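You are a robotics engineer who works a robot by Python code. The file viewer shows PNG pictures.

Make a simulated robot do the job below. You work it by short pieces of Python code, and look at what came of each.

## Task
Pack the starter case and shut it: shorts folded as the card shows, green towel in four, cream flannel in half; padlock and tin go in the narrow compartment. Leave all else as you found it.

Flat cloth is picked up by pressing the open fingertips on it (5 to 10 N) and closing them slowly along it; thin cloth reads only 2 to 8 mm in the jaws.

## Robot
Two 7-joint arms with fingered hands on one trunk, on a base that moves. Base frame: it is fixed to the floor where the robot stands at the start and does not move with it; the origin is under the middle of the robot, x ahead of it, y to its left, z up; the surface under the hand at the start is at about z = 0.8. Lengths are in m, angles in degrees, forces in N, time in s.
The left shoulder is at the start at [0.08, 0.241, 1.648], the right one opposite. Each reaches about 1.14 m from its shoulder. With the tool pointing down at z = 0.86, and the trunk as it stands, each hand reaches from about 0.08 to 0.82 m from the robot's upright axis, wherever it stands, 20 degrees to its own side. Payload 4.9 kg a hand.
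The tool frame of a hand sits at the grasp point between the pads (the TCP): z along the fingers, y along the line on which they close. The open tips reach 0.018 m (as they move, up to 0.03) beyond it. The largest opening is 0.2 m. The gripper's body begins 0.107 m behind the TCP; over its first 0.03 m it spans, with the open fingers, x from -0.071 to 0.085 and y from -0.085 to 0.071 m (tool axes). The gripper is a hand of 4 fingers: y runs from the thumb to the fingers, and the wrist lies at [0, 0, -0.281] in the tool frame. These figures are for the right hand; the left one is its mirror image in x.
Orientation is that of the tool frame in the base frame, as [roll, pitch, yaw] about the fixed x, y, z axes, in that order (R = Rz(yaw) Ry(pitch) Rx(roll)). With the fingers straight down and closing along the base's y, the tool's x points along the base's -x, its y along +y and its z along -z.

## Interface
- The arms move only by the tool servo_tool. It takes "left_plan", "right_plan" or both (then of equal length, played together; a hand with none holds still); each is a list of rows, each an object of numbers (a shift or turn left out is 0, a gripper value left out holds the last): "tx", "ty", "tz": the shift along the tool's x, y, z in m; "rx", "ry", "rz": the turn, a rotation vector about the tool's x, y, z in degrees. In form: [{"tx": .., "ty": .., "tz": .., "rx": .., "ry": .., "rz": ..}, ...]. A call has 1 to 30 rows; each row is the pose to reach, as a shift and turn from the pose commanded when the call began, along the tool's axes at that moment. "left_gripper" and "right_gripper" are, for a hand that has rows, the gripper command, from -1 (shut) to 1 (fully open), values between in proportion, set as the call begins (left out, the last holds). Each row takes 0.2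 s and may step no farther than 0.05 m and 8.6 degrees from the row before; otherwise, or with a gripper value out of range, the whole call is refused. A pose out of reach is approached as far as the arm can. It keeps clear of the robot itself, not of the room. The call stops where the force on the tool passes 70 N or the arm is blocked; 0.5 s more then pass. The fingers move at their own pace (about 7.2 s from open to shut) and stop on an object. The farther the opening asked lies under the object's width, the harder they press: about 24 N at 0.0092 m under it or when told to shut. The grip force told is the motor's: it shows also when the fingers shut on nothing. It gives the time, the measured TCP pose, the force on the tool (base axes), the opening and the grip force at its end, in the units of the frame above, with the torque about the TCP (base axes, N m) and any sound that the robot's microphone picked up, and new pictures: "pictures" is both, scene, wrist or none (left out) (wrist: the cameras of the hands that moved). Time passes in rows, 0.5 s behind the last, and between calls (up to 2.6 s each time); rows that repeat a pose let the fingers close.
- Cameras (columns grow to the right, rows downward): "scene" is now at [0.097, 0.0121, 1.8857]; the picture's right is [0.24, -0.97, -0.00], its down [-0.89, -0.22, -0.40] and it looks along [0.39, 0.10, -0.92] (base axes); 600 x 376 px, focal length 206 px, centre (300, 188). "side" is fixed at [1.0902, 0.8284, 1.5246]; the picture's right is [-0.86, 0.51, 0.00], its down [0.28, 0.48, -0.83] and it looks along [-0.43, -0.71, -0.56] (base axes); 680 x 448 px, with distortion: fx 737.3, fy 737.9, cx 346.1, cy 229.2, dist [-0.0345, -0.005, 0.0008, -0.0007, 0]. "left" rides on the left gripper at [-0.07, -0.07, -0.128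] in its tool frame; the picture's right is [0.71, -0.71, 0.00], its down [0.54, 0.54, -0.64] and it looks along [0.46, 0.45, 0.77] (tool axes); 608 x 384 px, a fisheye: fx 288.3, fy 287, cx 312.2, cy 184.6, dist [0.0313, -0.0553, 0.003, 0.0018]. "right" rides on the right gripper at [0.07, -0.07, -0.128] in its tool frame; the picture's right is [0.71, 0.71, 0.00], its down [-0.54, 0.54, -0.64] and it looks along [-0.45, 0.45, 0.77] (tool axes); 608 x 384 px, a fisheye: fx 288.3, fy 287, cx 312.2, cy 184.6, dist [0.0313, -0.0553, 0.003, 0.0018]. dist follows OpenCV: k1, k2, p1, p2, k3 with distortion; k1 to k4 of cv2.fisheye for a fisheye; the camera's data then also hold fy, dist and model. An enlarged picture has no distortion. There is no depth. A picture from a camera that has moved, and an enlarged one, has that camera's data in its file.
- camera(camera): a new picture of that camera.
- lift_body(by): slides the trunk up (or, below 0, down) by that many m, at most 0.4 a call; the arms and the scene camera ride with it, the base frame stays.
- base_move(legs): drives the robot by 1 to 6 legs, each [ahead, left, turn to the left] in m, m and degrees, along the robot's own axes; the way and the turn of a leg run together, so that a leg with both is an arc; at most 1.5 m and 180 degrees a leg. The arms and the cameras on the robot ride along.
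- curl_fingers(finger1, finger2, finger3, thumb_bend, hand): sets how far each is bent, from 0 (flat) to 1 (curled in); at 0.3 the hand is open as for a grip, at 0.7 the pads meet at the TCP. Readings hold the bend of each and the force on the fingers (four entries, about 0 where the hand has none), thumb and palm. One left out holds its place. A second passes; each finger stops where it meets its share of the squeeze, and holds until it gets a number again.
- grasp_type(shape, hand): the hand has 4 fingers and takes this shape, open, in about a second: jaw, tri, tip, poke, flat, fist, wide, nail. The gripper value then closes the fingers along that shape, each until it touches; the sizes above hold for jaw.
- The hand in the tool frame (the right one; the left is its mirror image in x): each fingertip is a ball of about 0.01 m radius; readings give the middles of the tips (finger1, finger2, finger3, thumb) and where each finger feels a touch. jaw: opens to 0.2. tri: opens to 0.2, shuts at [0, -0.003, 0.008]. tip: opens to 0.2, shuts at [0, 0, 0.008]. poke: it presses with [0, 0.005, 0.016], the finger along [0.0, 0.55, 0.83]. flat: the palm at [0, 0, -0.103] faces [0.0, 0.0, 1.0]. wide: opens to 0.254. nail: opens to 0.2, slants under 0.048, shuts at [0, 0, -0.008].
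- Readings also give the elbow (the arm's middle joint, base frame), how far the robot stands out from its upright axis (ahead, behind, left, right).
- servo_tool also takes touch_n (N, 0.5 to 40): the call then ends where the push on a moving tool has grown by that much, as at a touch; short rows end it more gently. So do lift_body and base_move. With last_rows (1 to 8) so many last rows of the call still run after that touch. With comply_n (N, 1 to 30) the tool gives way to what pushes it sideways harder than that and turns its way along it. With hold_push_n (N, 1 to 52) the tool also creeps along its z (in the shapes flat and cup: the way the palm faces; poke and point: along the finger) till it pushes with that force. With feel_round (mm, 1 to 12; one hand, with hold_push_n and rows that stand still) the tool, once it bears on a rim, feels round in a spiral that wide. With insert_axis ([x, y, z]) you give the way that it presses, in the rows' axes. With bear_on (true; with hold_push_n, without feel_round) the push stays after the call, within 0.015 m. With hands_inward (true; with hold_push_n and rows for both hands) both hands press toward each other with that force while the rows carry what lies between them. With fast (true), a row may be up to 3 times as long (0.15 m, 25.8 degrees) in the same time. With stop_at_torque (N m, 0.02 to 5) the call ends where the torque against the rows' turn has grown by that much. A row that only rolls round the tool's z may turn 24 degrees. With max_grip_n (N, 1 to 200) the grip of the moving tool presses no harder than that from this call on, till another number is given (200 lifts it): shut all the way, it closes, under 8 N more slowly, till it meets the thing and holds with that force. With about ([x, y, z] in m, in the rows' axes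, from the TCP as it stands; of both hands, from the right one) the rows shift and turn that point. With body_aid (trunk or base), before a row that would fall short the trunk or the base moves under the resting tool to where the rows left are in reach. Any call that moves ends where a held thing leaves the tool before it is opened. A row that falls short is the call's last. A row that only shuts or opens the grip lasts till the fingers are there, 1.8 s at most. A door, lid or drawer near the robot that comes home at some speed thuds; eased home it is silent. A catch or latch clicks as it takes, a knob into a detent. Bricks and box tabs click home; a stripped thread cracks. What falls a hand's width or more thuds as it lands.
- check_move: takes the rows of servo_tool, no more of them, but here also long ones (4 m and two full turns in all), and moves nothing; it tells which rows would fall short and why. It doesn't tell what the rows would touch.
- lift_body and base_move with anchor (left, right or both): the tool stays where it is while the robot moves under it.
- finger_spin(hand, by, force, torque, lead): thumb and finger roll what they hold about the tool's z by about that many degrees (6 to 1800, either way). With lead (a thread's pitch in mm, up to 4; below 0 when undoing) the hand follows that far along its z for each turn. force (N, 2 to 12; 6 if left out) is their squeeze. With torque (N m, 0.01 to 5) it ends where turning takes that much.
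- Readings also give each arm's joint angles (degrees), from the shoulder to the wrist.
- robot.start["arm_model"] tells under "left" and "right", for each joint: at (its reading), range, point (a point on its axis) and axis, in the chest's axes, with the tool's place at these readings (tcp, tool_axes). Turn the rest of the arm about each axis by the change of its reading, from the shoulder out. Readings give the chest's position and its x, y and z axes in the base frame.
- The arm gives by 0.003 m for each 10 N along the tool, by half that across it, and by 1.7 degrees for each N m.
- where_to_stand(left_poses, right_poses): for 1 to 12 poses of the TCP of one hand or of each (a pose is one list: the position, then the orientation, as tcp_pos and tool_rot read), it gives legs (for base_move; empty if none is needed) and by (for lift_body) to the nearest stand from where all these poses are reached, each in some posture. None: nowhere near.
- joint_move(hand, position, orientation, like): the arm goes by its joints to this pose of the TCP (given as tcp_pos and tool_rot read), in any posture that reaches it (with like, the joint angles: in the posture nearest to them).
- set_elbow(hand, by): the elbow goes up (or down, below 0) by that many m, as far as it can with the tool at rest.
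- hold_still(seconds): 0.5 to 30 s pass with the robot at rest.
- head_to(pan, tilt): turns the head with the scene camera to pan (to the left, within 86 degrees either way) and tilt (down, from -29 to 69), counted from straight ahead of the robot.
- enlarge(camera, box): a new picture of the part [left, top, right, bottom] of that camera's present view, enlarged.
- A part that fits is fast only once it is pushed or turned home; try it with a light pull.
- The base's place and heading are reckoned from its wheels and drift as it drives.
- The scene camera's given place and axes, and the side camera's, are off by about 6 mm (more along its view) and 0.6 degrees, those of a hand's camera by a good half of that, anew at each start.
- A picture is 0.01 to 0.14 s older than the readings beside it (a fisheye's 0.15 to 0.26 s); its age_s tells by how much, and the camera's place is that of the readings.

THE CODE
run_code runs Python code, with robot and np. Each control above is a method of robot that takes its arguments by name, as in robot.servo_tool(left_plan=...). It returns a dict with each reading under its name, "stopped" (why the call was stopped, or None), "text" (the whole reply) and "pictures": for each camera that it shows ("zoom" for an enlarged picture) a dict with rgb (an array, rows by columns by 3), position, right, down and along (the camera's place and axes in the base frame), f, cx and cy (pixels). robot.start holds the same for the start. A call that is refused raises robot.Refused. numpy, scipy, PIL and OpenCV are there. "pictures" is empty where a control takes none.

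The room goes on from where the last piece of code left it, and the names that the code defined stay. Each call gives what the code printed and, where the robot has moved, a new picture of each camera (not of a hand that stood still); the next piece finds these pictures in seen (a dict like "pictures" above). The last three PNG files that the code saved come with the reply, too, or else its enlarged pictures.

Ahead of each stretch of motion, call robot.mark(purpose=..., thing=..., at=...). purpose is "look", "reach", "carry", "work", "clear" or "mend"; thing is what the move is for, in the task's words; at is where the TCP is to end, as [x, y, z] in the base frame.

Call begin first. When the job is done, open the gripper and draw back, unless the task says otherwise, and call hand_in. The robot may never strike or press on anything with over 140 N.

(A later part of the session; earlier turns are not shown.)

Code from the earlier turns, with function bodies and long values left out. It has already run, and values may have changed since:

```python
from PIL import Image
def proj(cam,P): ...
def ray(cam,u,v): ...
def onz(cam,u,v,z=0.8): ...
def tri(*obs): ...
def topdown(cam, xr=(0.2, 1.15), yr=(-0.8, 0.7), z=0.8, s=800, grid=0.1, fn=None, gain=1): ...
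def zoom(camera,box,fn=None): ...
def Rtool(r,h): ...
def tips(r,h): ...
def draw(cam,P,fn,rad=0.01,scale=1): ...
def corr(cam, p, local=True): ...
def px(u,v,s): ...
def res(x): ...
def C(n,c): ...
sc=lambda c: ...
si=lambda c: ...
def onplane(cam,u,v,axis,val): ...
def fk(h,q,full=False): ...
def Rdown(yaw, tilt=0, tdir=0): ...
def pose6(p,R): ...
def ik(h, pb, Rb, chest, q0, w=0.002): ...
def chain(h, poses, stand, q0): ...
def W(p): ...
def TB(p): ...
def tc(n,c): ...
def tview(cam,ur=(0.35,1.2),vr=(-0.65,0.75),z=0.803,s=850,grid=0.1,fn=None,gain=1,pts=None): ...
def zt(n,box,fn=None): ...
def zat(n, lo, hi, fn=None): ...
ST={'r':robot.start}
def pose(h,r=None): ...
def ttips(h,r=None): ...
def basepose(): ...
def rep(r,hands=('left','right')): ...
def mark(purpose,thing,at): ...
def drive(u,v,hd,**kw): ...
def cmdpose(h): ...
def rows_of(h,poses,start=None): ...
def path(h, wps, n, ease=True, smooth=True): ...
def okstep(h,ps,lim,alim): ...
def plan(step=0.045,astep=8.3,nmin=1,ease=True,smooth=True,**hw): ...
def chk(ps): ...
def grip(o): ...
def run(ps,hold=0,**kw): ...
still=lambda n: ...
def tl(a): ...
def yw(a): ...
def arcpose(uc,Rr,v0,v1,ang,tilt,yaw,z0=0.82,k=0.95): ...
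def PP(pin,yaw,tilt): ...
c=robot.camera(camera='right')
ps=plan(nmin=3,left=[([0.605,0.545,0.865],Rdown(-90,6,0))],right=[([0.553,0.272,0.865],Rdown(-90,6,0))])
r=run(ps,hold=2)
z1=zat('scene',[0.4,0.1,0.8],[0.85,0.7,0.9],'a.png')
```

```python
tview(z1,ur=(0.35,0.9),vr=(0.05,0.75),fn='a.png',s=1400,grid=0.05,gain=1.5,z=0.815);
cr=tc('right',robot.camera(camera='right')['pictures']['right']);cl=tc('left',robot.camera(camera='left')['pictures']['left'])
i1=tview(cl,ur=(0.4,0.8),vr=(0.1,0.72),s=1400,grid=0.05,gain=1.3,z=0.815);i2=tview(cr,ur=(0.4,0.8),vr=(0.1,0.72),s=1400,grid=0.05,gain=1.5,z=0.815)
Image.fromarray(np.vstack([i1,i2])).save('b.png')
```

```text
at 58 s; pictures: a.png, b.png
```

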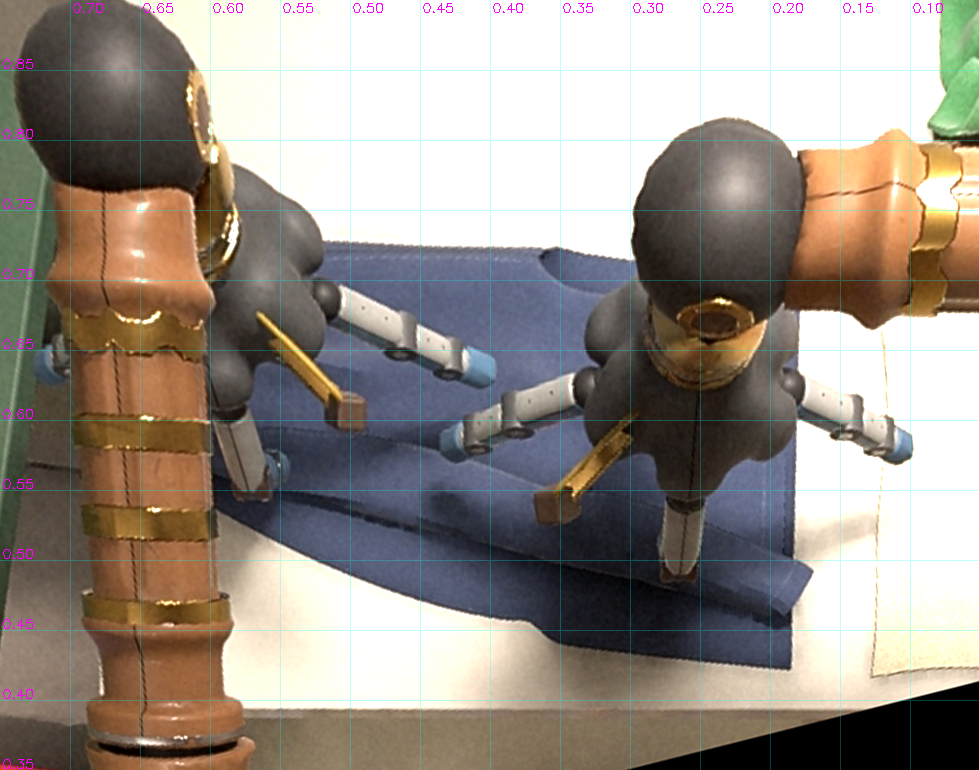

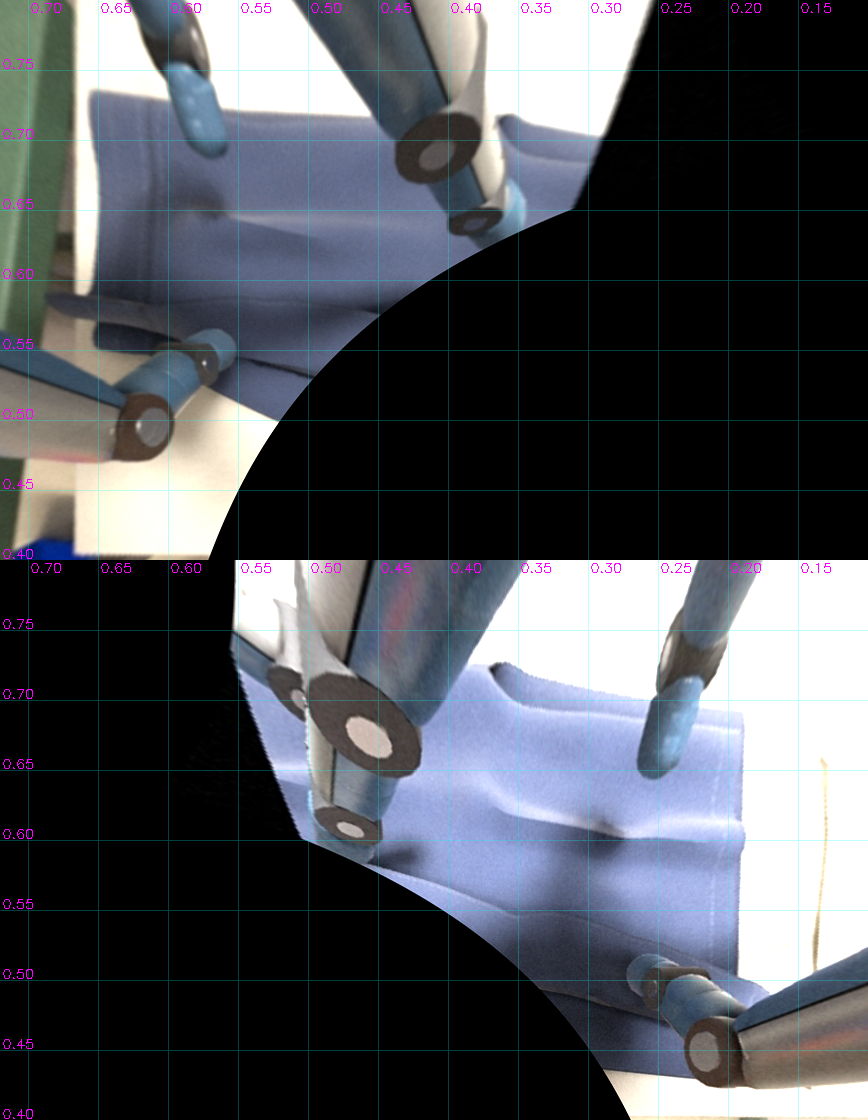

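```python
def byfinger(h,i,p,R):
    return (np.array(p,float)-R@np.array(ST['r'][h+'_fingertips'][i]),R)
Rs=Rdown(-90,12,0)
mark('mend','shorts',[0.495,0.31,0.84])
LW=[byfinger('left',3,p,Rs)+(s,) for p,s in [([0.598,0.52,0.842],0.2),([0.61,0.515,0.8205],0.4),([0.60,0.517,0.8195],0.5),([0.545,0.53,0.8195],1)]]
RW=[byfinger('right',3,p,Rs)+(s,) for p,s in [([0.545,0.28,0.842],0.2),([0.556,0.283,0.8205],0.4),([0.546,0.285,0.8195],0.5),([0.492,0.298,0.8195],1)]]
ps=plan(nmin=18,ease=False,left=LW,right=RW);c=chk(ps);r=run(ps)
print(ttips('left')[3],ttips('right')[3])
z1=zat('scene',[0.4,0.1,0.8],[0.85,0.7,0.9],'a.png')
zt('side',[220,230,500,448],'c.png');
```

```text
18 rows: every row is in reach
left fingertips at the last pose, as now bent (base frame): [[0.68, 0.208, 0.849], [0.773, 0.33, 0.842], [0.757, 0.483, 0.849], [0.67, 0.359, 0.819]]
right fingertips at the last pose, as now bent (base frame): [[0.643, 0.278, 0.851], [0.657, 0.122, 0.842], [0.562, -0.003, 0.851], [0.555, 0.151, 0.819]]
t 62.2 stopped None base [0.071 0.327 0.4  ] chest z 1.4613
  left [0.5976 0.5298 0.8395] z [ 0.21  0.   -0.98] y [0.98 0.01 0.21] F [ 2.9 -0.3  0.6] open 0.0905 grip 0.0 ff [0.0, 0.0, 0.0, 0.0, 0.1, 0.0] q [7, -7, -13, 117, -3, -98, 4] elb [0.14 0.56 1.01]
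  right [0.544  0.298  0.8382] z [ 0.21  0.   -0.98] y [0.98 0.   0.21] F [ 1.5 -0.3  2.1] open 0.0878 grip 0.1 ff [0.1, 0.0, 0.1, 0.0, 0.0, 0.0] q [39, 56, -120, 117, 34, -83, 92] elb [ 0.45 -0.11  1.19]
  > left joints allow a turn about the tool's z of: [180.0, -170.0]
  > right joints allow a turn about the tool's z of: [130.0, -300.0]
[0.5457722  0.53002426 0.8194863 ] [0.49277202 0.29789124 0.818205  ]
at 62 s; pictures: scene, right, left, side, a.png, c.png
```

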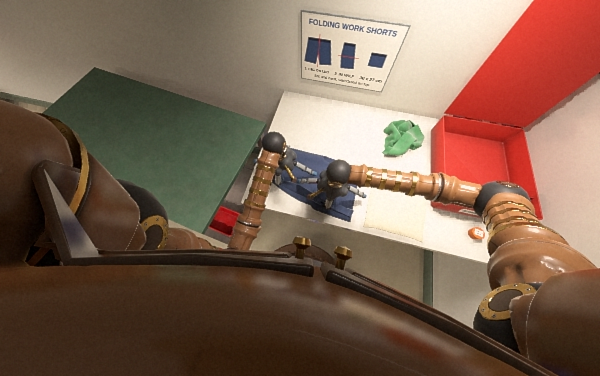

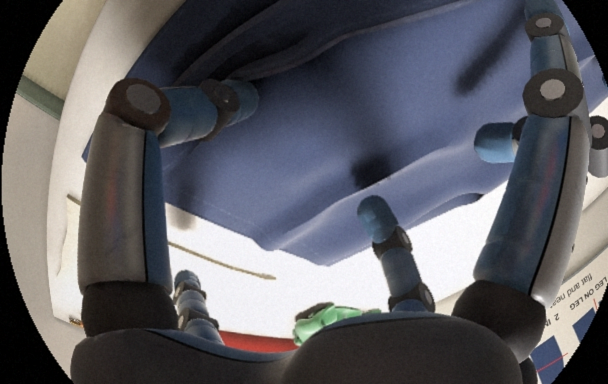

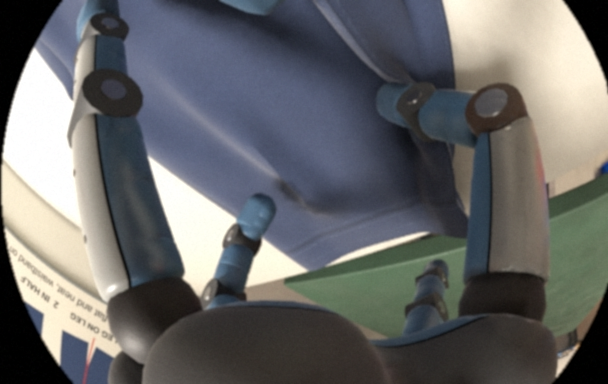

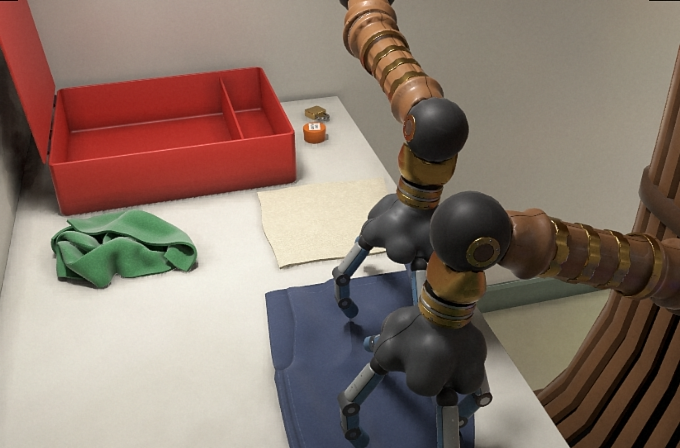

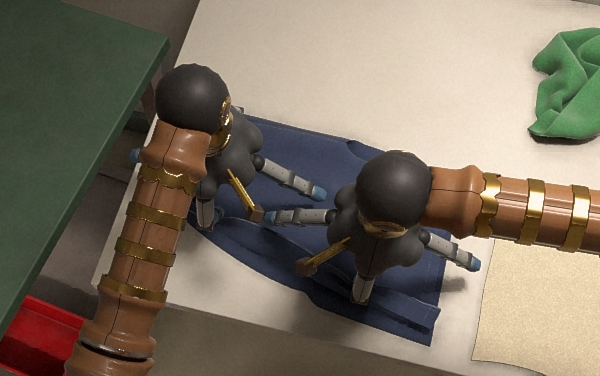

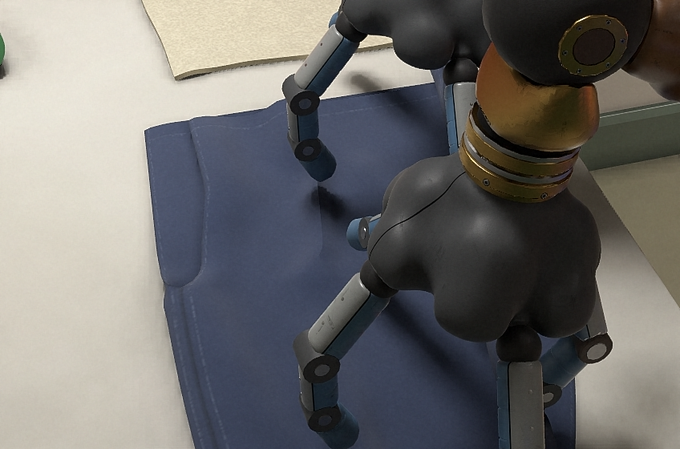

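```python
LW=[byfinger('left',3,p,Rdown(-90,t,0))+(s,) for p,t,s in [([0.49,0.542,0.8195],15,0.7),([0.465,0.547,0.835],20,1)]]
RW=[byfinger('right',3,p,Rdown(-90,t,0))+(s,) for p,t,s in [([0.432,0.308,0.8195],12,0.7),([0.408,0.31,0.835],12,1)]]
ps=plan(nmin=10,ease=False,left=LW,right=RW);c=chk(ps)
if 'every row' in c['text']: r=run(ps)
z1=zat('scene',[0.38,0.1,0.8],[0.85,0.7,0.9],'a.png')
zt('side',[220,230,560,448],'c.png');
```

```text
10 rows: every row is in reach
left fingertips at the last pose, as now bent (base frame): [[0.6, 0.247, 0.872], [0.696, 0.369, 0.872], [0.681, 0.519, 0.868], [0.597, 0.397, 0.835]]
right fingertips at the last pose, as now bent (base frame): [[0.565, 0.313, 0.867], [0.579, 0.157, 0.858], [0.484, 0.033, 0.868], [0.478, 0.186, 0.835]]
t 64.8 stopped None base [0.071 0.327 0.4  ] chest z 1.4625
  left [0.5133 0.5469 0.8611] z [ 0.35 -0.   -0.94] y [ 0.94 -0.    0.35] F [ 0.7 -0.2  0.5] open 0.0883 grip 0.2 ff [0.0, 0.0, 0.0, 0.0, 0.0, 0.0] q [8, -24, -9, 131, -3, -88, -1] elb [0.01 0.54 1.04]
  right [0.4595 0.3108 0.8545] z [ 0.21 -0.   -0.98] y [ 0.98 -0.    0.21] F [ 1.  -0.1 -0.8] open 0.089 grip 0.1 ff [0.0, 0.0, 0.1, 0.0, 0.1, 0.0] q [39, 53, -125, 125, 29, -91, 100] elb [ 0.44 -0.1   1.17]
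  > left joints allow a turn about the tool's z of: [250.0, -10.0]
  > right joints allow a turn about the tool's z of: [120.0, -320.0]
at 65 s; pictures: scene, right, left, side, a.png, c.png
```

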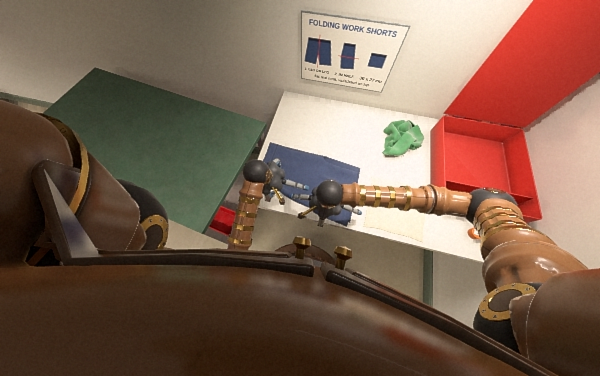

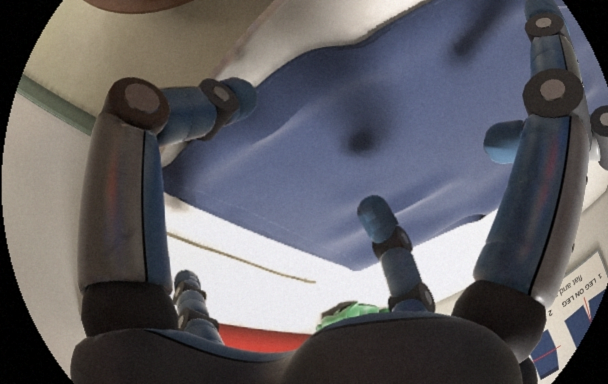

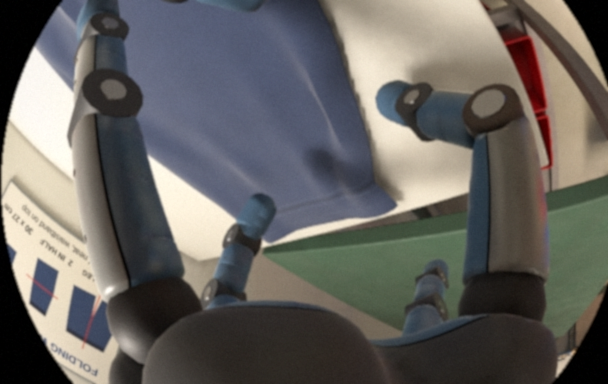

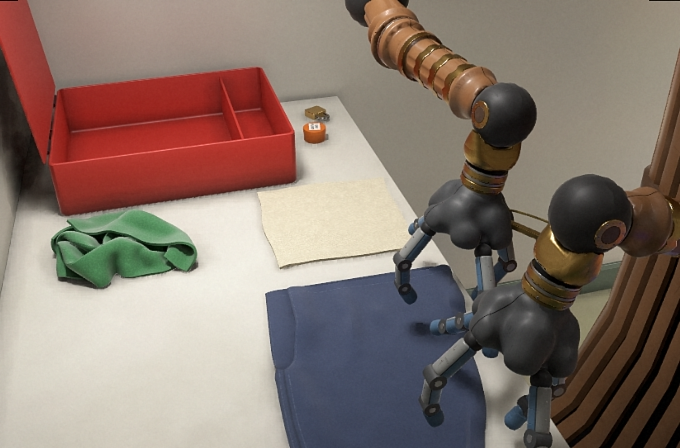

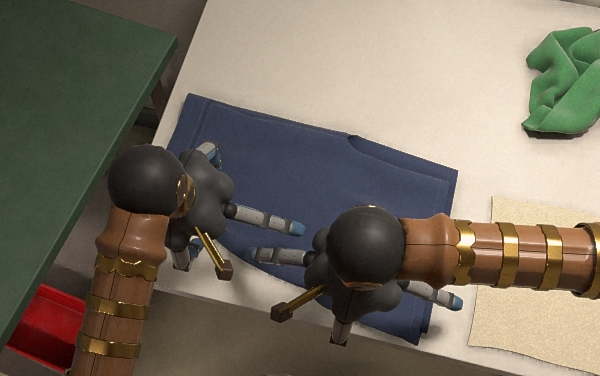

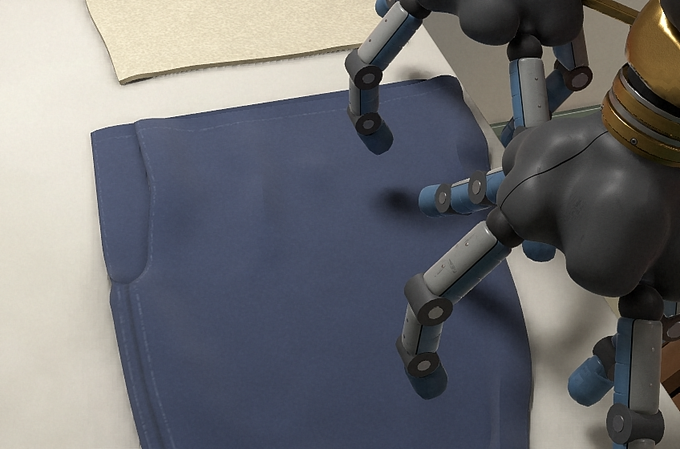

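```python
tview(z1,ur=(0.35,0.9),vr=(0.05,0.75),fn='a.png',s=1400,grid=0.05,gain=1.5,z=0.806);
zs=zt('side',[220,230,560,448]);tview(zs,ur=(0.35,0.9),vr=(0.05,0.75),fn='b.png',s=1400,grid=0.05,gain=1.5,z=0.806);
cr=tc('right',robot.camera(camera='right')['pictures']['right']);cl=tc('left',robot.camera(camera='left')['pictures']['left'])
i1=tview(cl,ur=(0.36,0.8),vr=(0.1,0.72),s=1200,grid=0.05,gain=1.3,z=0.808);i2=tview(cr,ur=(0.36,0.8),vr=(0.1,0.72),s=1200,grid=0.05,gain=1.2,z=0.808)
Image.fromarray(np.vstack([i1,i2])).save('c.png')
```

```text
at 65 s; pictures: a.png, b.png, c.png
```

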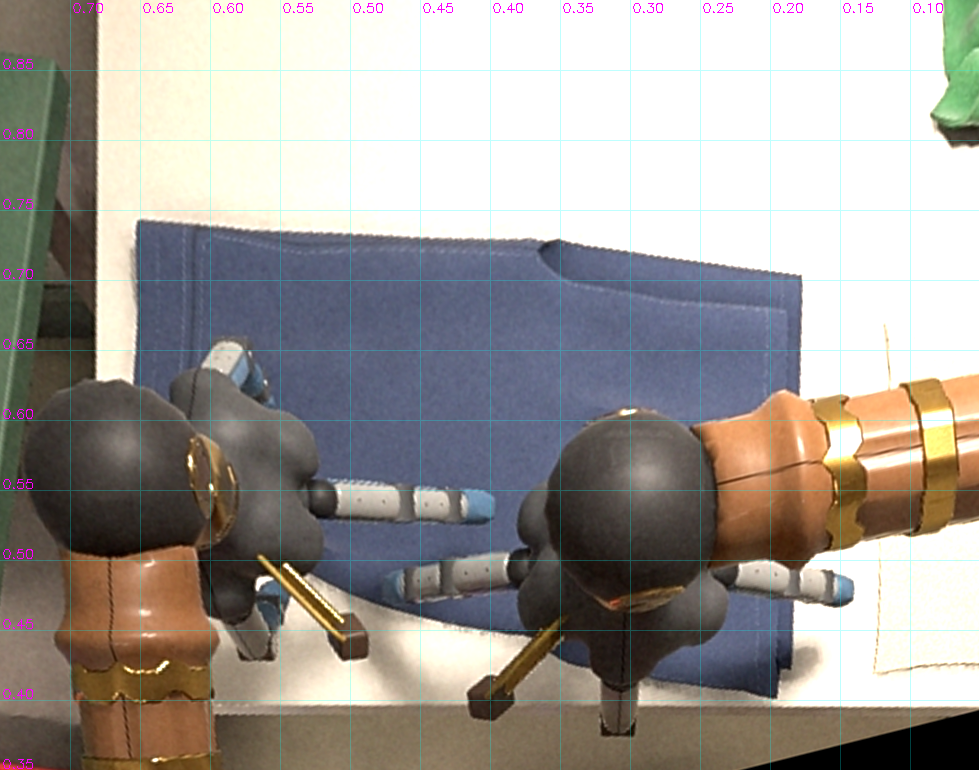

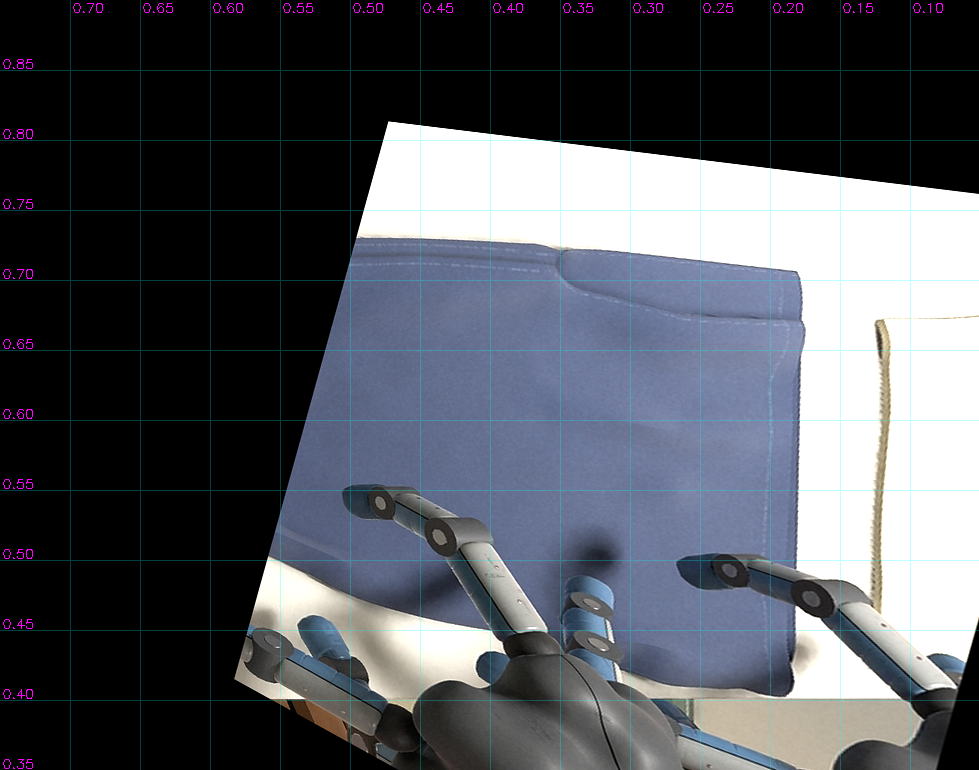

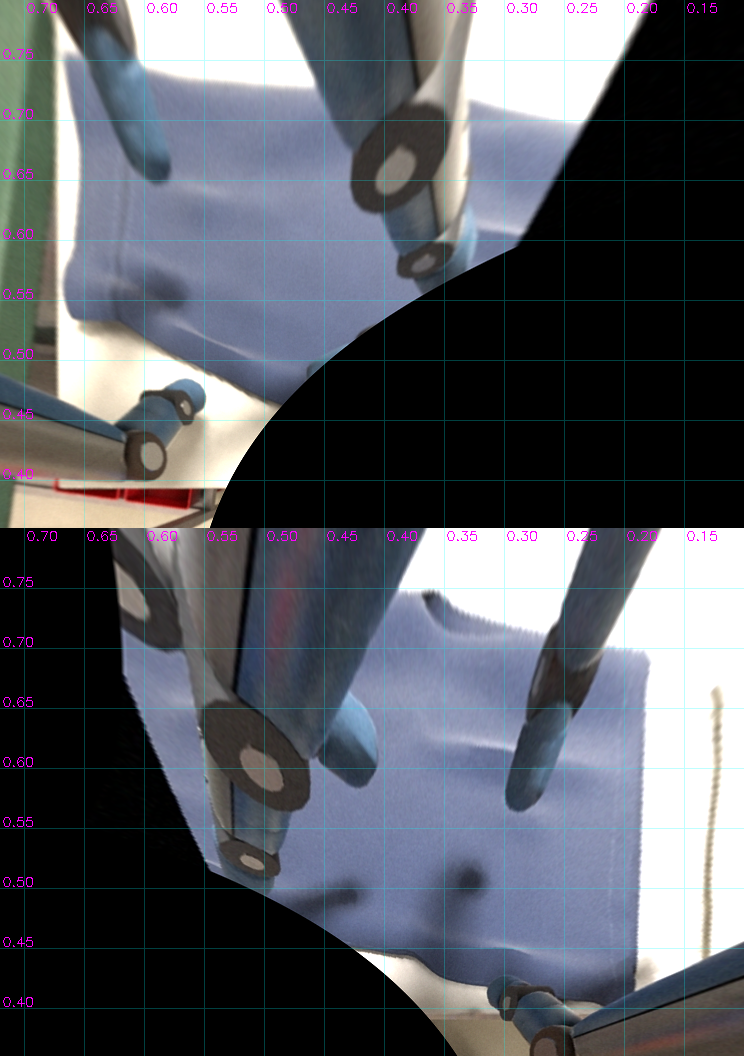

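```python
mark('work','shorts',[0.625,0.28,0.824])
LW=[([0.52,0.60,0.885],Rdown(-95,15,0),0.25),([0.52,0.605,0.89],Rdown(-125,8,0),0.6),([0.51,0.60,0.885],Rdown(-160,0,0),1)]
RW=[([0.50,0.285,0.86],Rdown(-90,7,0),0.22),([0.59,0.28,0.845],Rdown(-90),0.5),([0.598,0.28,0.8228],Rdown(-90),0.7),([0.625,0.278,0.8228],Rdown(-90),1)]
ps=plan(nmin=18,ease=False,left=LW,right=RW);c=chk(ps)
if 'every row' in c['text']: r=run(ps,left_gripper=grip(0.05))
z1=zat('scene',[0.38,0.1,0.8],[0.85,0.7,0.9],'a.png')
zs=zt('side',[220,230,560,448],'c.png');
```

```text
18 rows: every row is in reach
left fingertips at the last pose, as now bent (base frame): [[0.512, 0.426, 0.896], [0.659, 0.382, 0.877], [0.795, 0.445, 0.893], [0.652, 0.49, 0.876]]
right fingertips at the last pose, as now bent (base frame): [[0.717, 0.235, 0.836], [0.729, 0.08, 0.815], [0.637, -0.045, 0.836], [0.624, 0.11, 0.815]]
t 70.6 stopped None base [0.071 0.327 0.4  ] chest z 1.4621
  left [0.5105 0.6001 0.8855] z [-0. -0. -1.] y [ 0.34 -0.94 -0.  ] F [ 2.3  0.  -0.6] open 0.0502 grip 0.1 ff [0.0, 0.1, 0.0, 0.0, 0.0, 0.0] q [-63, -18, 56, 126, 16, -115, -56] elb [0.13 0.69 1.03]
  right [0.6246 0.2782 0.8231] z [-0. -0. -1.] y [ 1.  0. -0.] F [-1.5  0.2  1.6] open 0.0907 grip 0.0 ff [0.1, 0.0, 0.1, 0.0, 0.0, 0.0] q [36, 58, -110, 100, 54, -79, 74] elb [ 0.48 -0.1   1.21]
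  > left joints allow a turn about the tool's z of: [160.0, -230.0]
  > right joints allow a turn about the tool's z of: [140.0, -260.0]
at 71 s; pictures: scene, right, left, side, a.png, c.png
```

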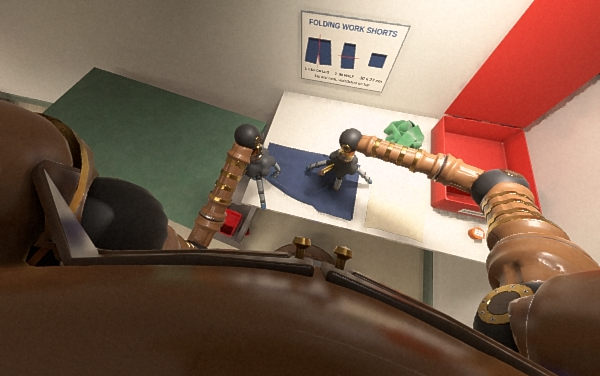

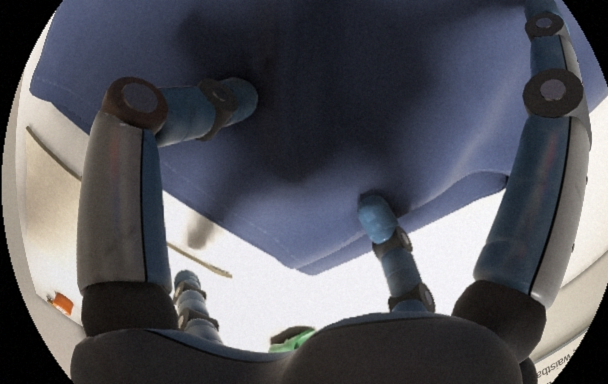

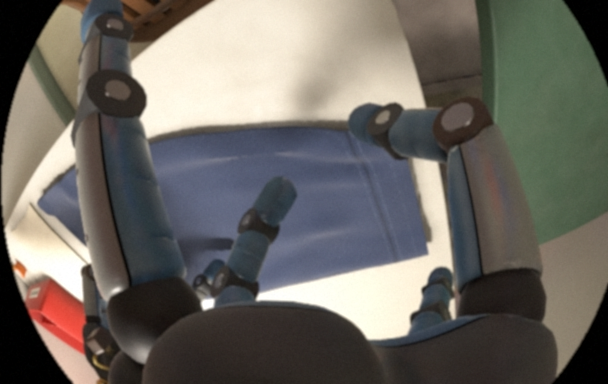

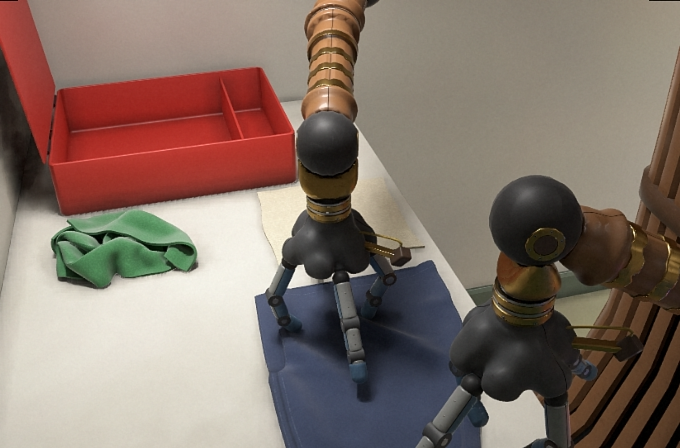

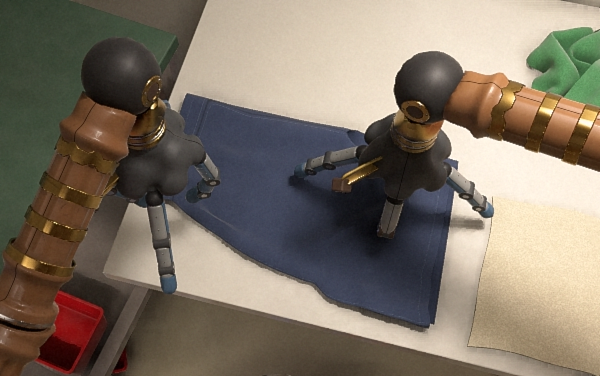

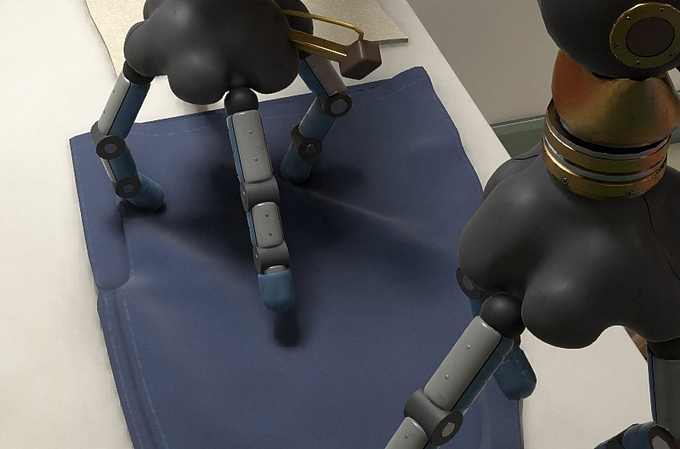

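```python
mark('reach','shorts',[0.69,0.41,0.824])
RW=[([0.63,0.285,0.85],Rdown(-88),0.15),([0.69,0.34,0.865],Rdown(-35),0.6),([0.70,0.405,0.86],Rdown(12),1)]
ps=plan(right=RW);c=chk(ps)
if 'every row' in c['text']: r=run(ps,right_gripper=grip(0.05))
z1=zat('scene',[0.38,0.1,0.8],[0.85,0.7,0.9])
tview(z1,ur=(0.35,0.9),vr=(0.05,0.75),fn='a.png',s=1400,grid=0.05,gain=1.5,z=0.808);
zs=zt('side',[220,230,560,448],'b.png');
cr=tc('right',robot.camera(camera='right')['pictures']['right']);cl=tc('left',robot.camera(camera='left')['pictures']['left'])
i1=tview(cl,ur=(0.36,0.8),vr=(0.1,0.72),s=1200,grid=0.05,gain=1.3,z=0.808);i2=tview(cr,ur=(0.36,0.8),vr=(0.1,0.72),s=1200,grid=0.05,gain=1.2,z=0.808)
Image.fromarray(np.vstack([i1,i2])).save('c.png')
```

```text
18 rows: every row is in reach
right fingertips at the last pose, as now bent (base frame): [[0.639, 0.206, 0.873], [0.789, 0.25, 0.852], [0.93, 0.185, 0.873], [0.781, 0.141, 0.852]]
t 75.3 stopped None base [0.071 0.327 0.4  ] chest z 1.4621
  right [0.7007 0.4048 0.8601] z [ 0.  0. -1.] y [-0.2   0.98  0.  ] F [ 0.5 -1.7  0.9] open 0.0492 grip 0.1 ff [0.1, 0.0, 0.0, 0.1, 0.0, 0.1] q [12, 71, -109, 82, 72, -69, -25] elb [0.57 0.04 1.3 ]
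  > right joints allow a turn about the tool's z of: [230.0, -140.0]
at 75 s; pictures: scene, right, side, a.png, b.png, c.png
```

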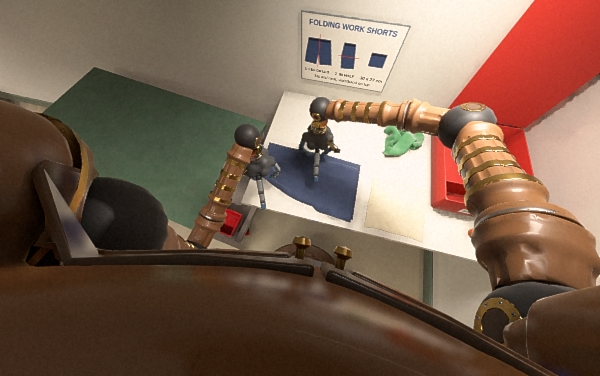

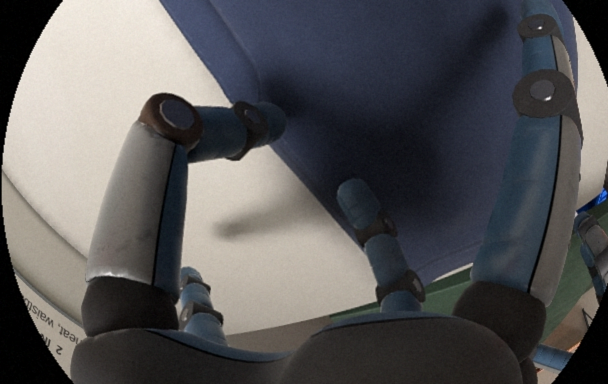

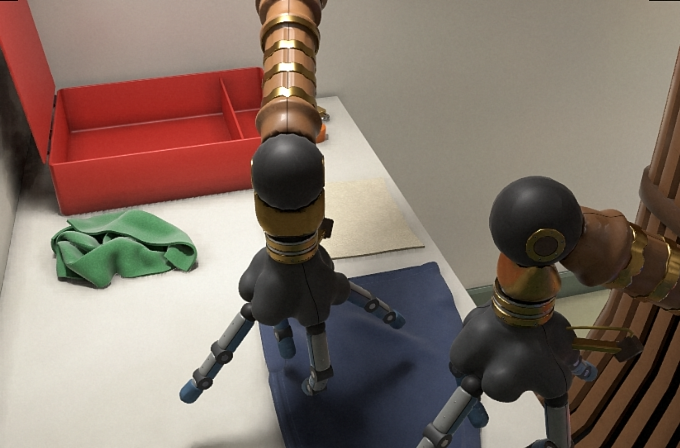

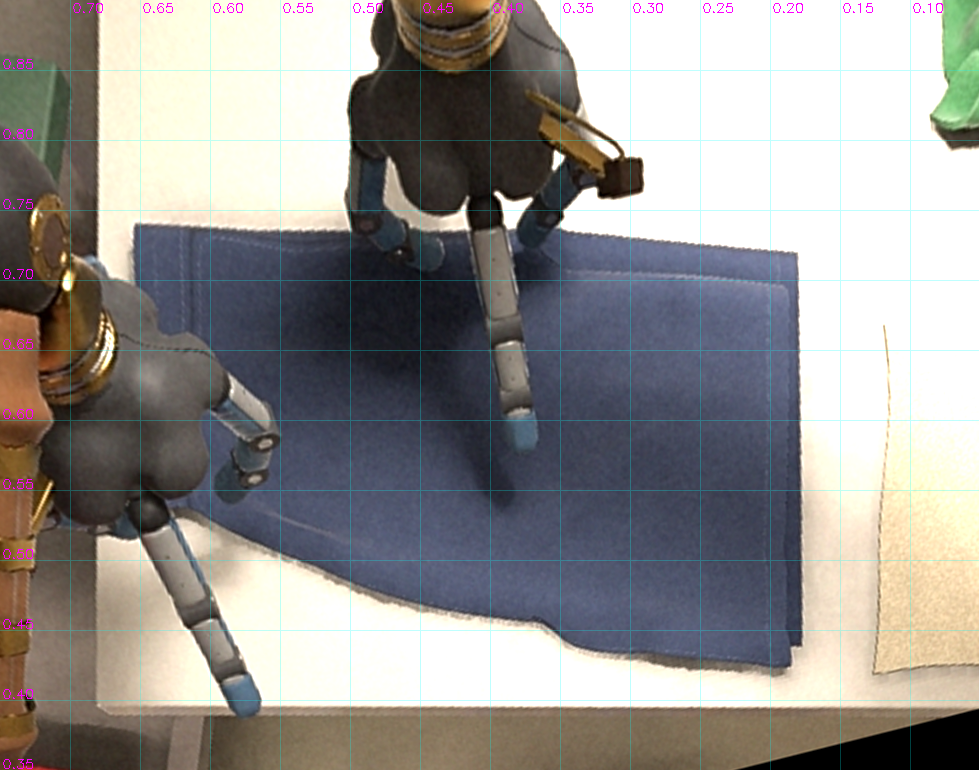

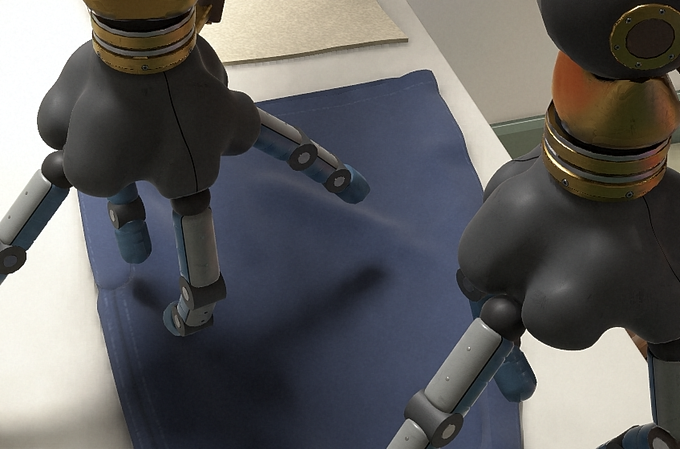

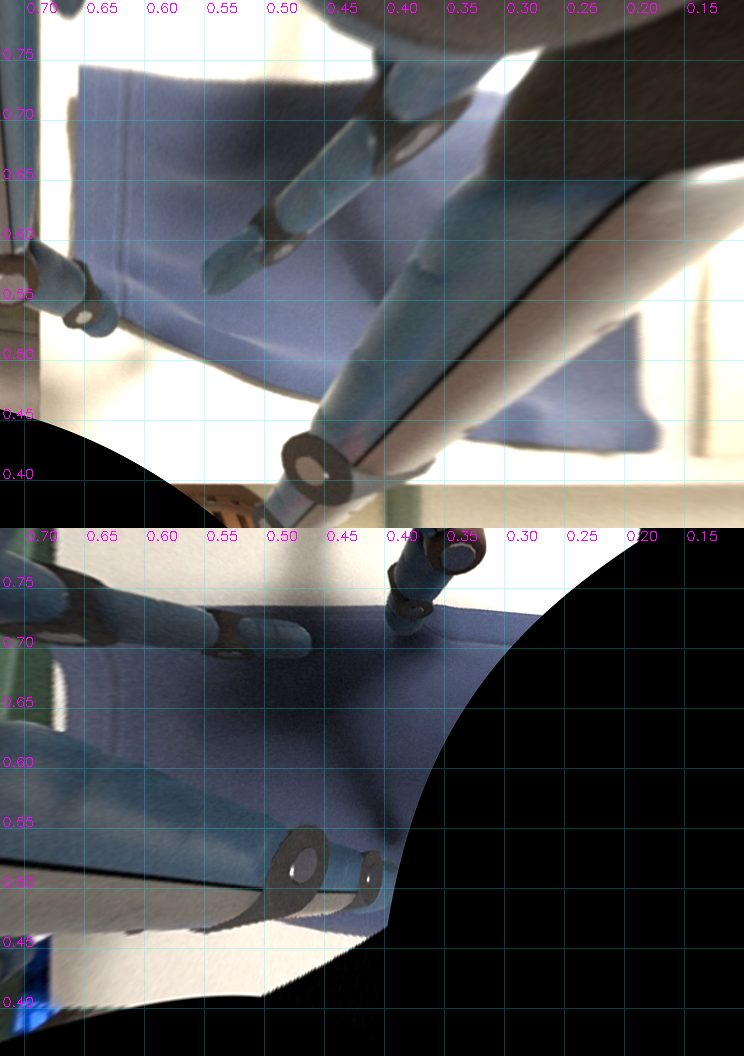

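```python
LW=[([0.502,0.50,0.87],Rdown(-166),0.45),([0.50,0.425,0.848],Rdown(-168),0.8),([0.50,0.419,0.827],Rdown(-168),1)]
RW=[([0.695,0.412,0.855],Rdown(12),0.45),([0.688,0.419,0.845],Rdown(12),0.8),([0.688,0.419,0.827],Rdown(12),1)]
ps=plan(step=0.03,left=LW,right=RW);c=chk(ps)
if 'every row' in c['text']:
    r=run(ps)
    r=rep(robot.servo_tool(left_plan=still(5),right_plan=still(5),hold_push_n=8))
zs=zt('side',[220,200,560,448],'b.png');
```

```text
11 rows: every row is in reach
left fingertips at the last pose, as now bent (base frame): [[0.453, 0.274, 0.836], [0.593, 0.23, 0.819], [0.741, 0.254, 0.84], [0.598, 0.299, 0.819]]
right fingertips at the last pose, as now bent (base frame): [[0.631, 0.223, 0.841], [0.779, 0.248, 0.819], [0.92, 0.203, 0.838], [0.774, 0.178, 0.819]]
t 77.9 stopped None base [0.071 0.327 0.4  ] chest z 1.4619
  left [0.5    0.4185 0.8266] z [-0.    0.01 -1.  ] y [ 0.21 -0.98 -0.01] F [1.3 0.1 1.1] open 0.0502 grip 0.0 ff [0.0, 0.0, 0.1, 0.0, 0.1, 0.1] q [-72, -12, 41, 117, 8, -108, -44] elb [0.16 0.63 1.02]
  right [0.6878 0.4181 0.8269] z [-0.01 -0.   -1.  ] y [-0.2   0.98  0.  ] F [ 0.  -1.6  1.1] open 0.0492 grip 0.0 ff [0.0, 0.1, 0.0, 0.1, 0.1, 0.1] q [10, 68, -110, 78, 71, -67, -25] elb [0.56 0.06 1.28]
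  > left joints allow a turn about the tool's z of: [140.0, -220.0]
  > right joints allow a turn about the tool's z of: [220.0, -150.0]
t 79.4 stopped None base [0.071 0.327 0.4  ] chest z 1.462
  left [0.5    0.4186 0.8225] z [ 0.  0. -1.] y [ 0.21 -0.98 -0.  ] F [2.  0.3 6. ] open 0.0506 grip 0.1 ff [0.0, 0.0, 0.1, 0.0, 0.0, 0.0] q [-72, -12, 41, 117, 8, -108, -44] elb [0.15 0.64 1.02]
  right [0.6876 0.4184 0.8223] z [-0.01 -0.   -1.  ] y [-0.2   0.98  0.  ] F [ 0.  -0.8  7.5] open 0.0506 grip 0.1 ff [0.1, 0.0, 0.0, 0.0, 0.1, 0.0] q [9, 68, -110, 78, 71, -67, -25] elb [0.56 0.06 1.28]
  > left joints allow a turn about the tool's z of: [140.0, -220.0]
  > right joints allow a turn about the tool's z of: [220.0, -150.0]
at 79 s; pictures: scene, right, left, side, b.png
```

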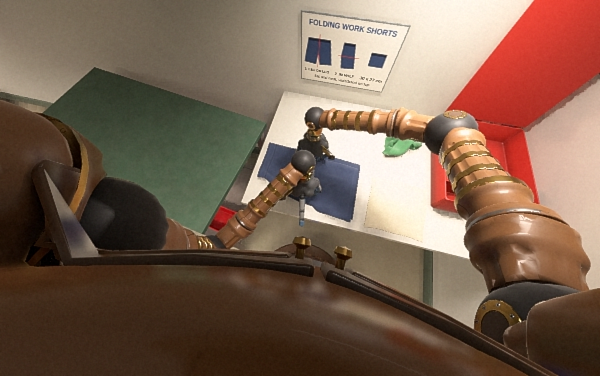

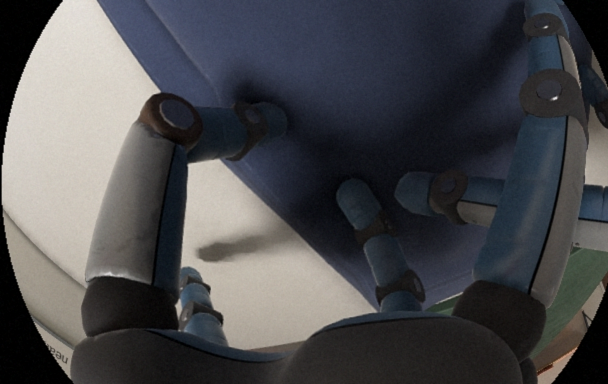

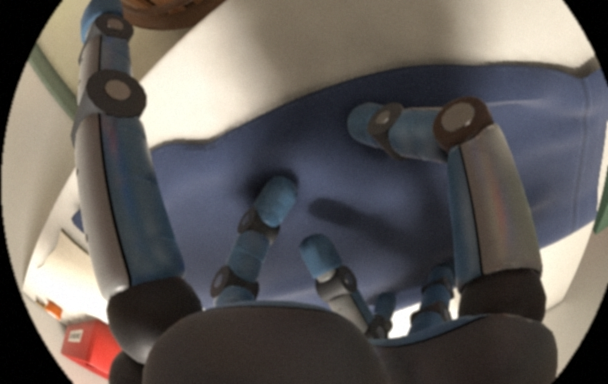

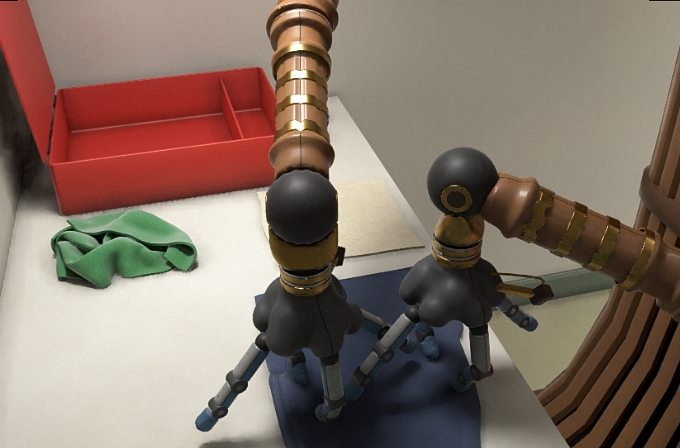

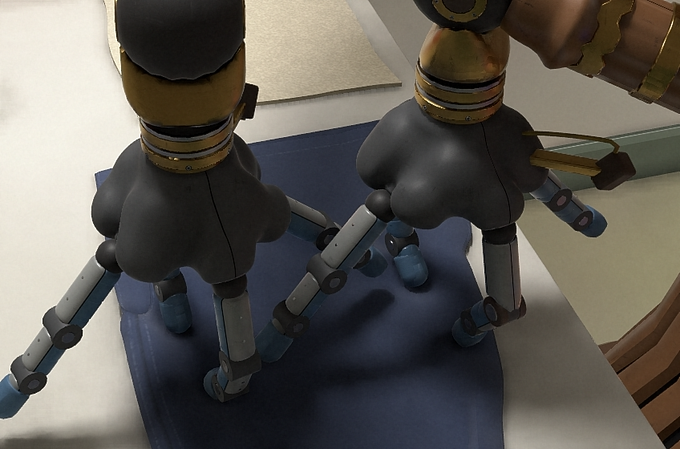

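```python
r=rep(robot.servo_tool(left_plan=still(9),right_plan=still(9),hold_push_n=8,left_gripper=-1,right_gripper=-1))
print(r['left_fingertips'],r['right_fingertips'],r['left_bend'],r['right_bend'])
zt('right',[200,60,440,260],'a.png');zt('left',[180,40,420,240],'b.png');zs=zt('side',[220,200,560,448],'c.png');
```

```text
t 84.1 stopped None base [0.071 0.327 0.4  ] chest z 1.4619
  left [0.5007 0.4181 0.8226] z [ 0. -0. -1.] y [ 0.21 -0.98  0.  ] F [ 2.2 -1.4  7.5] open 0.0084 grip 24.2 ff [0.0, 0.0, 0.0, 0.1, 0.0, 0.0] q [-72, -12, 41, 117, 8, -107, -45] elb [0.15 0.64 1.02]
  right [0.6869 0.4183 0.8195] z [-0.01  0.   -1.  ] y [-0.2   0.98  0.  ] F [-0.1  0.1  8.9] open 0.0137 grip 24.9 ff [0.0, 0.1, 0.1, 0.0, 0.1, 0.1] q [9, 68, -110, 77, 71, -67, -25] elb [0.56 0.06 1.28]
  > left joints allow a turn about the tool's z of: [140.0, -220.0]
  > right joints allow a turn about the tool's z of: [220.0, -150.0]
[[-0.1243, 0.0004, 0.003], [-0.0008, 0.014, 0.0073], [0.1158, 0.0002, 0.006], [-0.0005, -0.0098, 0.0066]] [[0.1162, 0.0, 0.0061], [0.0, 0.0139, 0.0041], [-0.1285, -0.0001, 0.0003], [-0.0002, -0.0081, 0.0045]] [0.18, 0.69, 0.26, 0.69] [0.26, 0.7, 0.16, 0.68]
at 85 s; pictures: scene, right, left, side, a.png, b.png, c.png
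```

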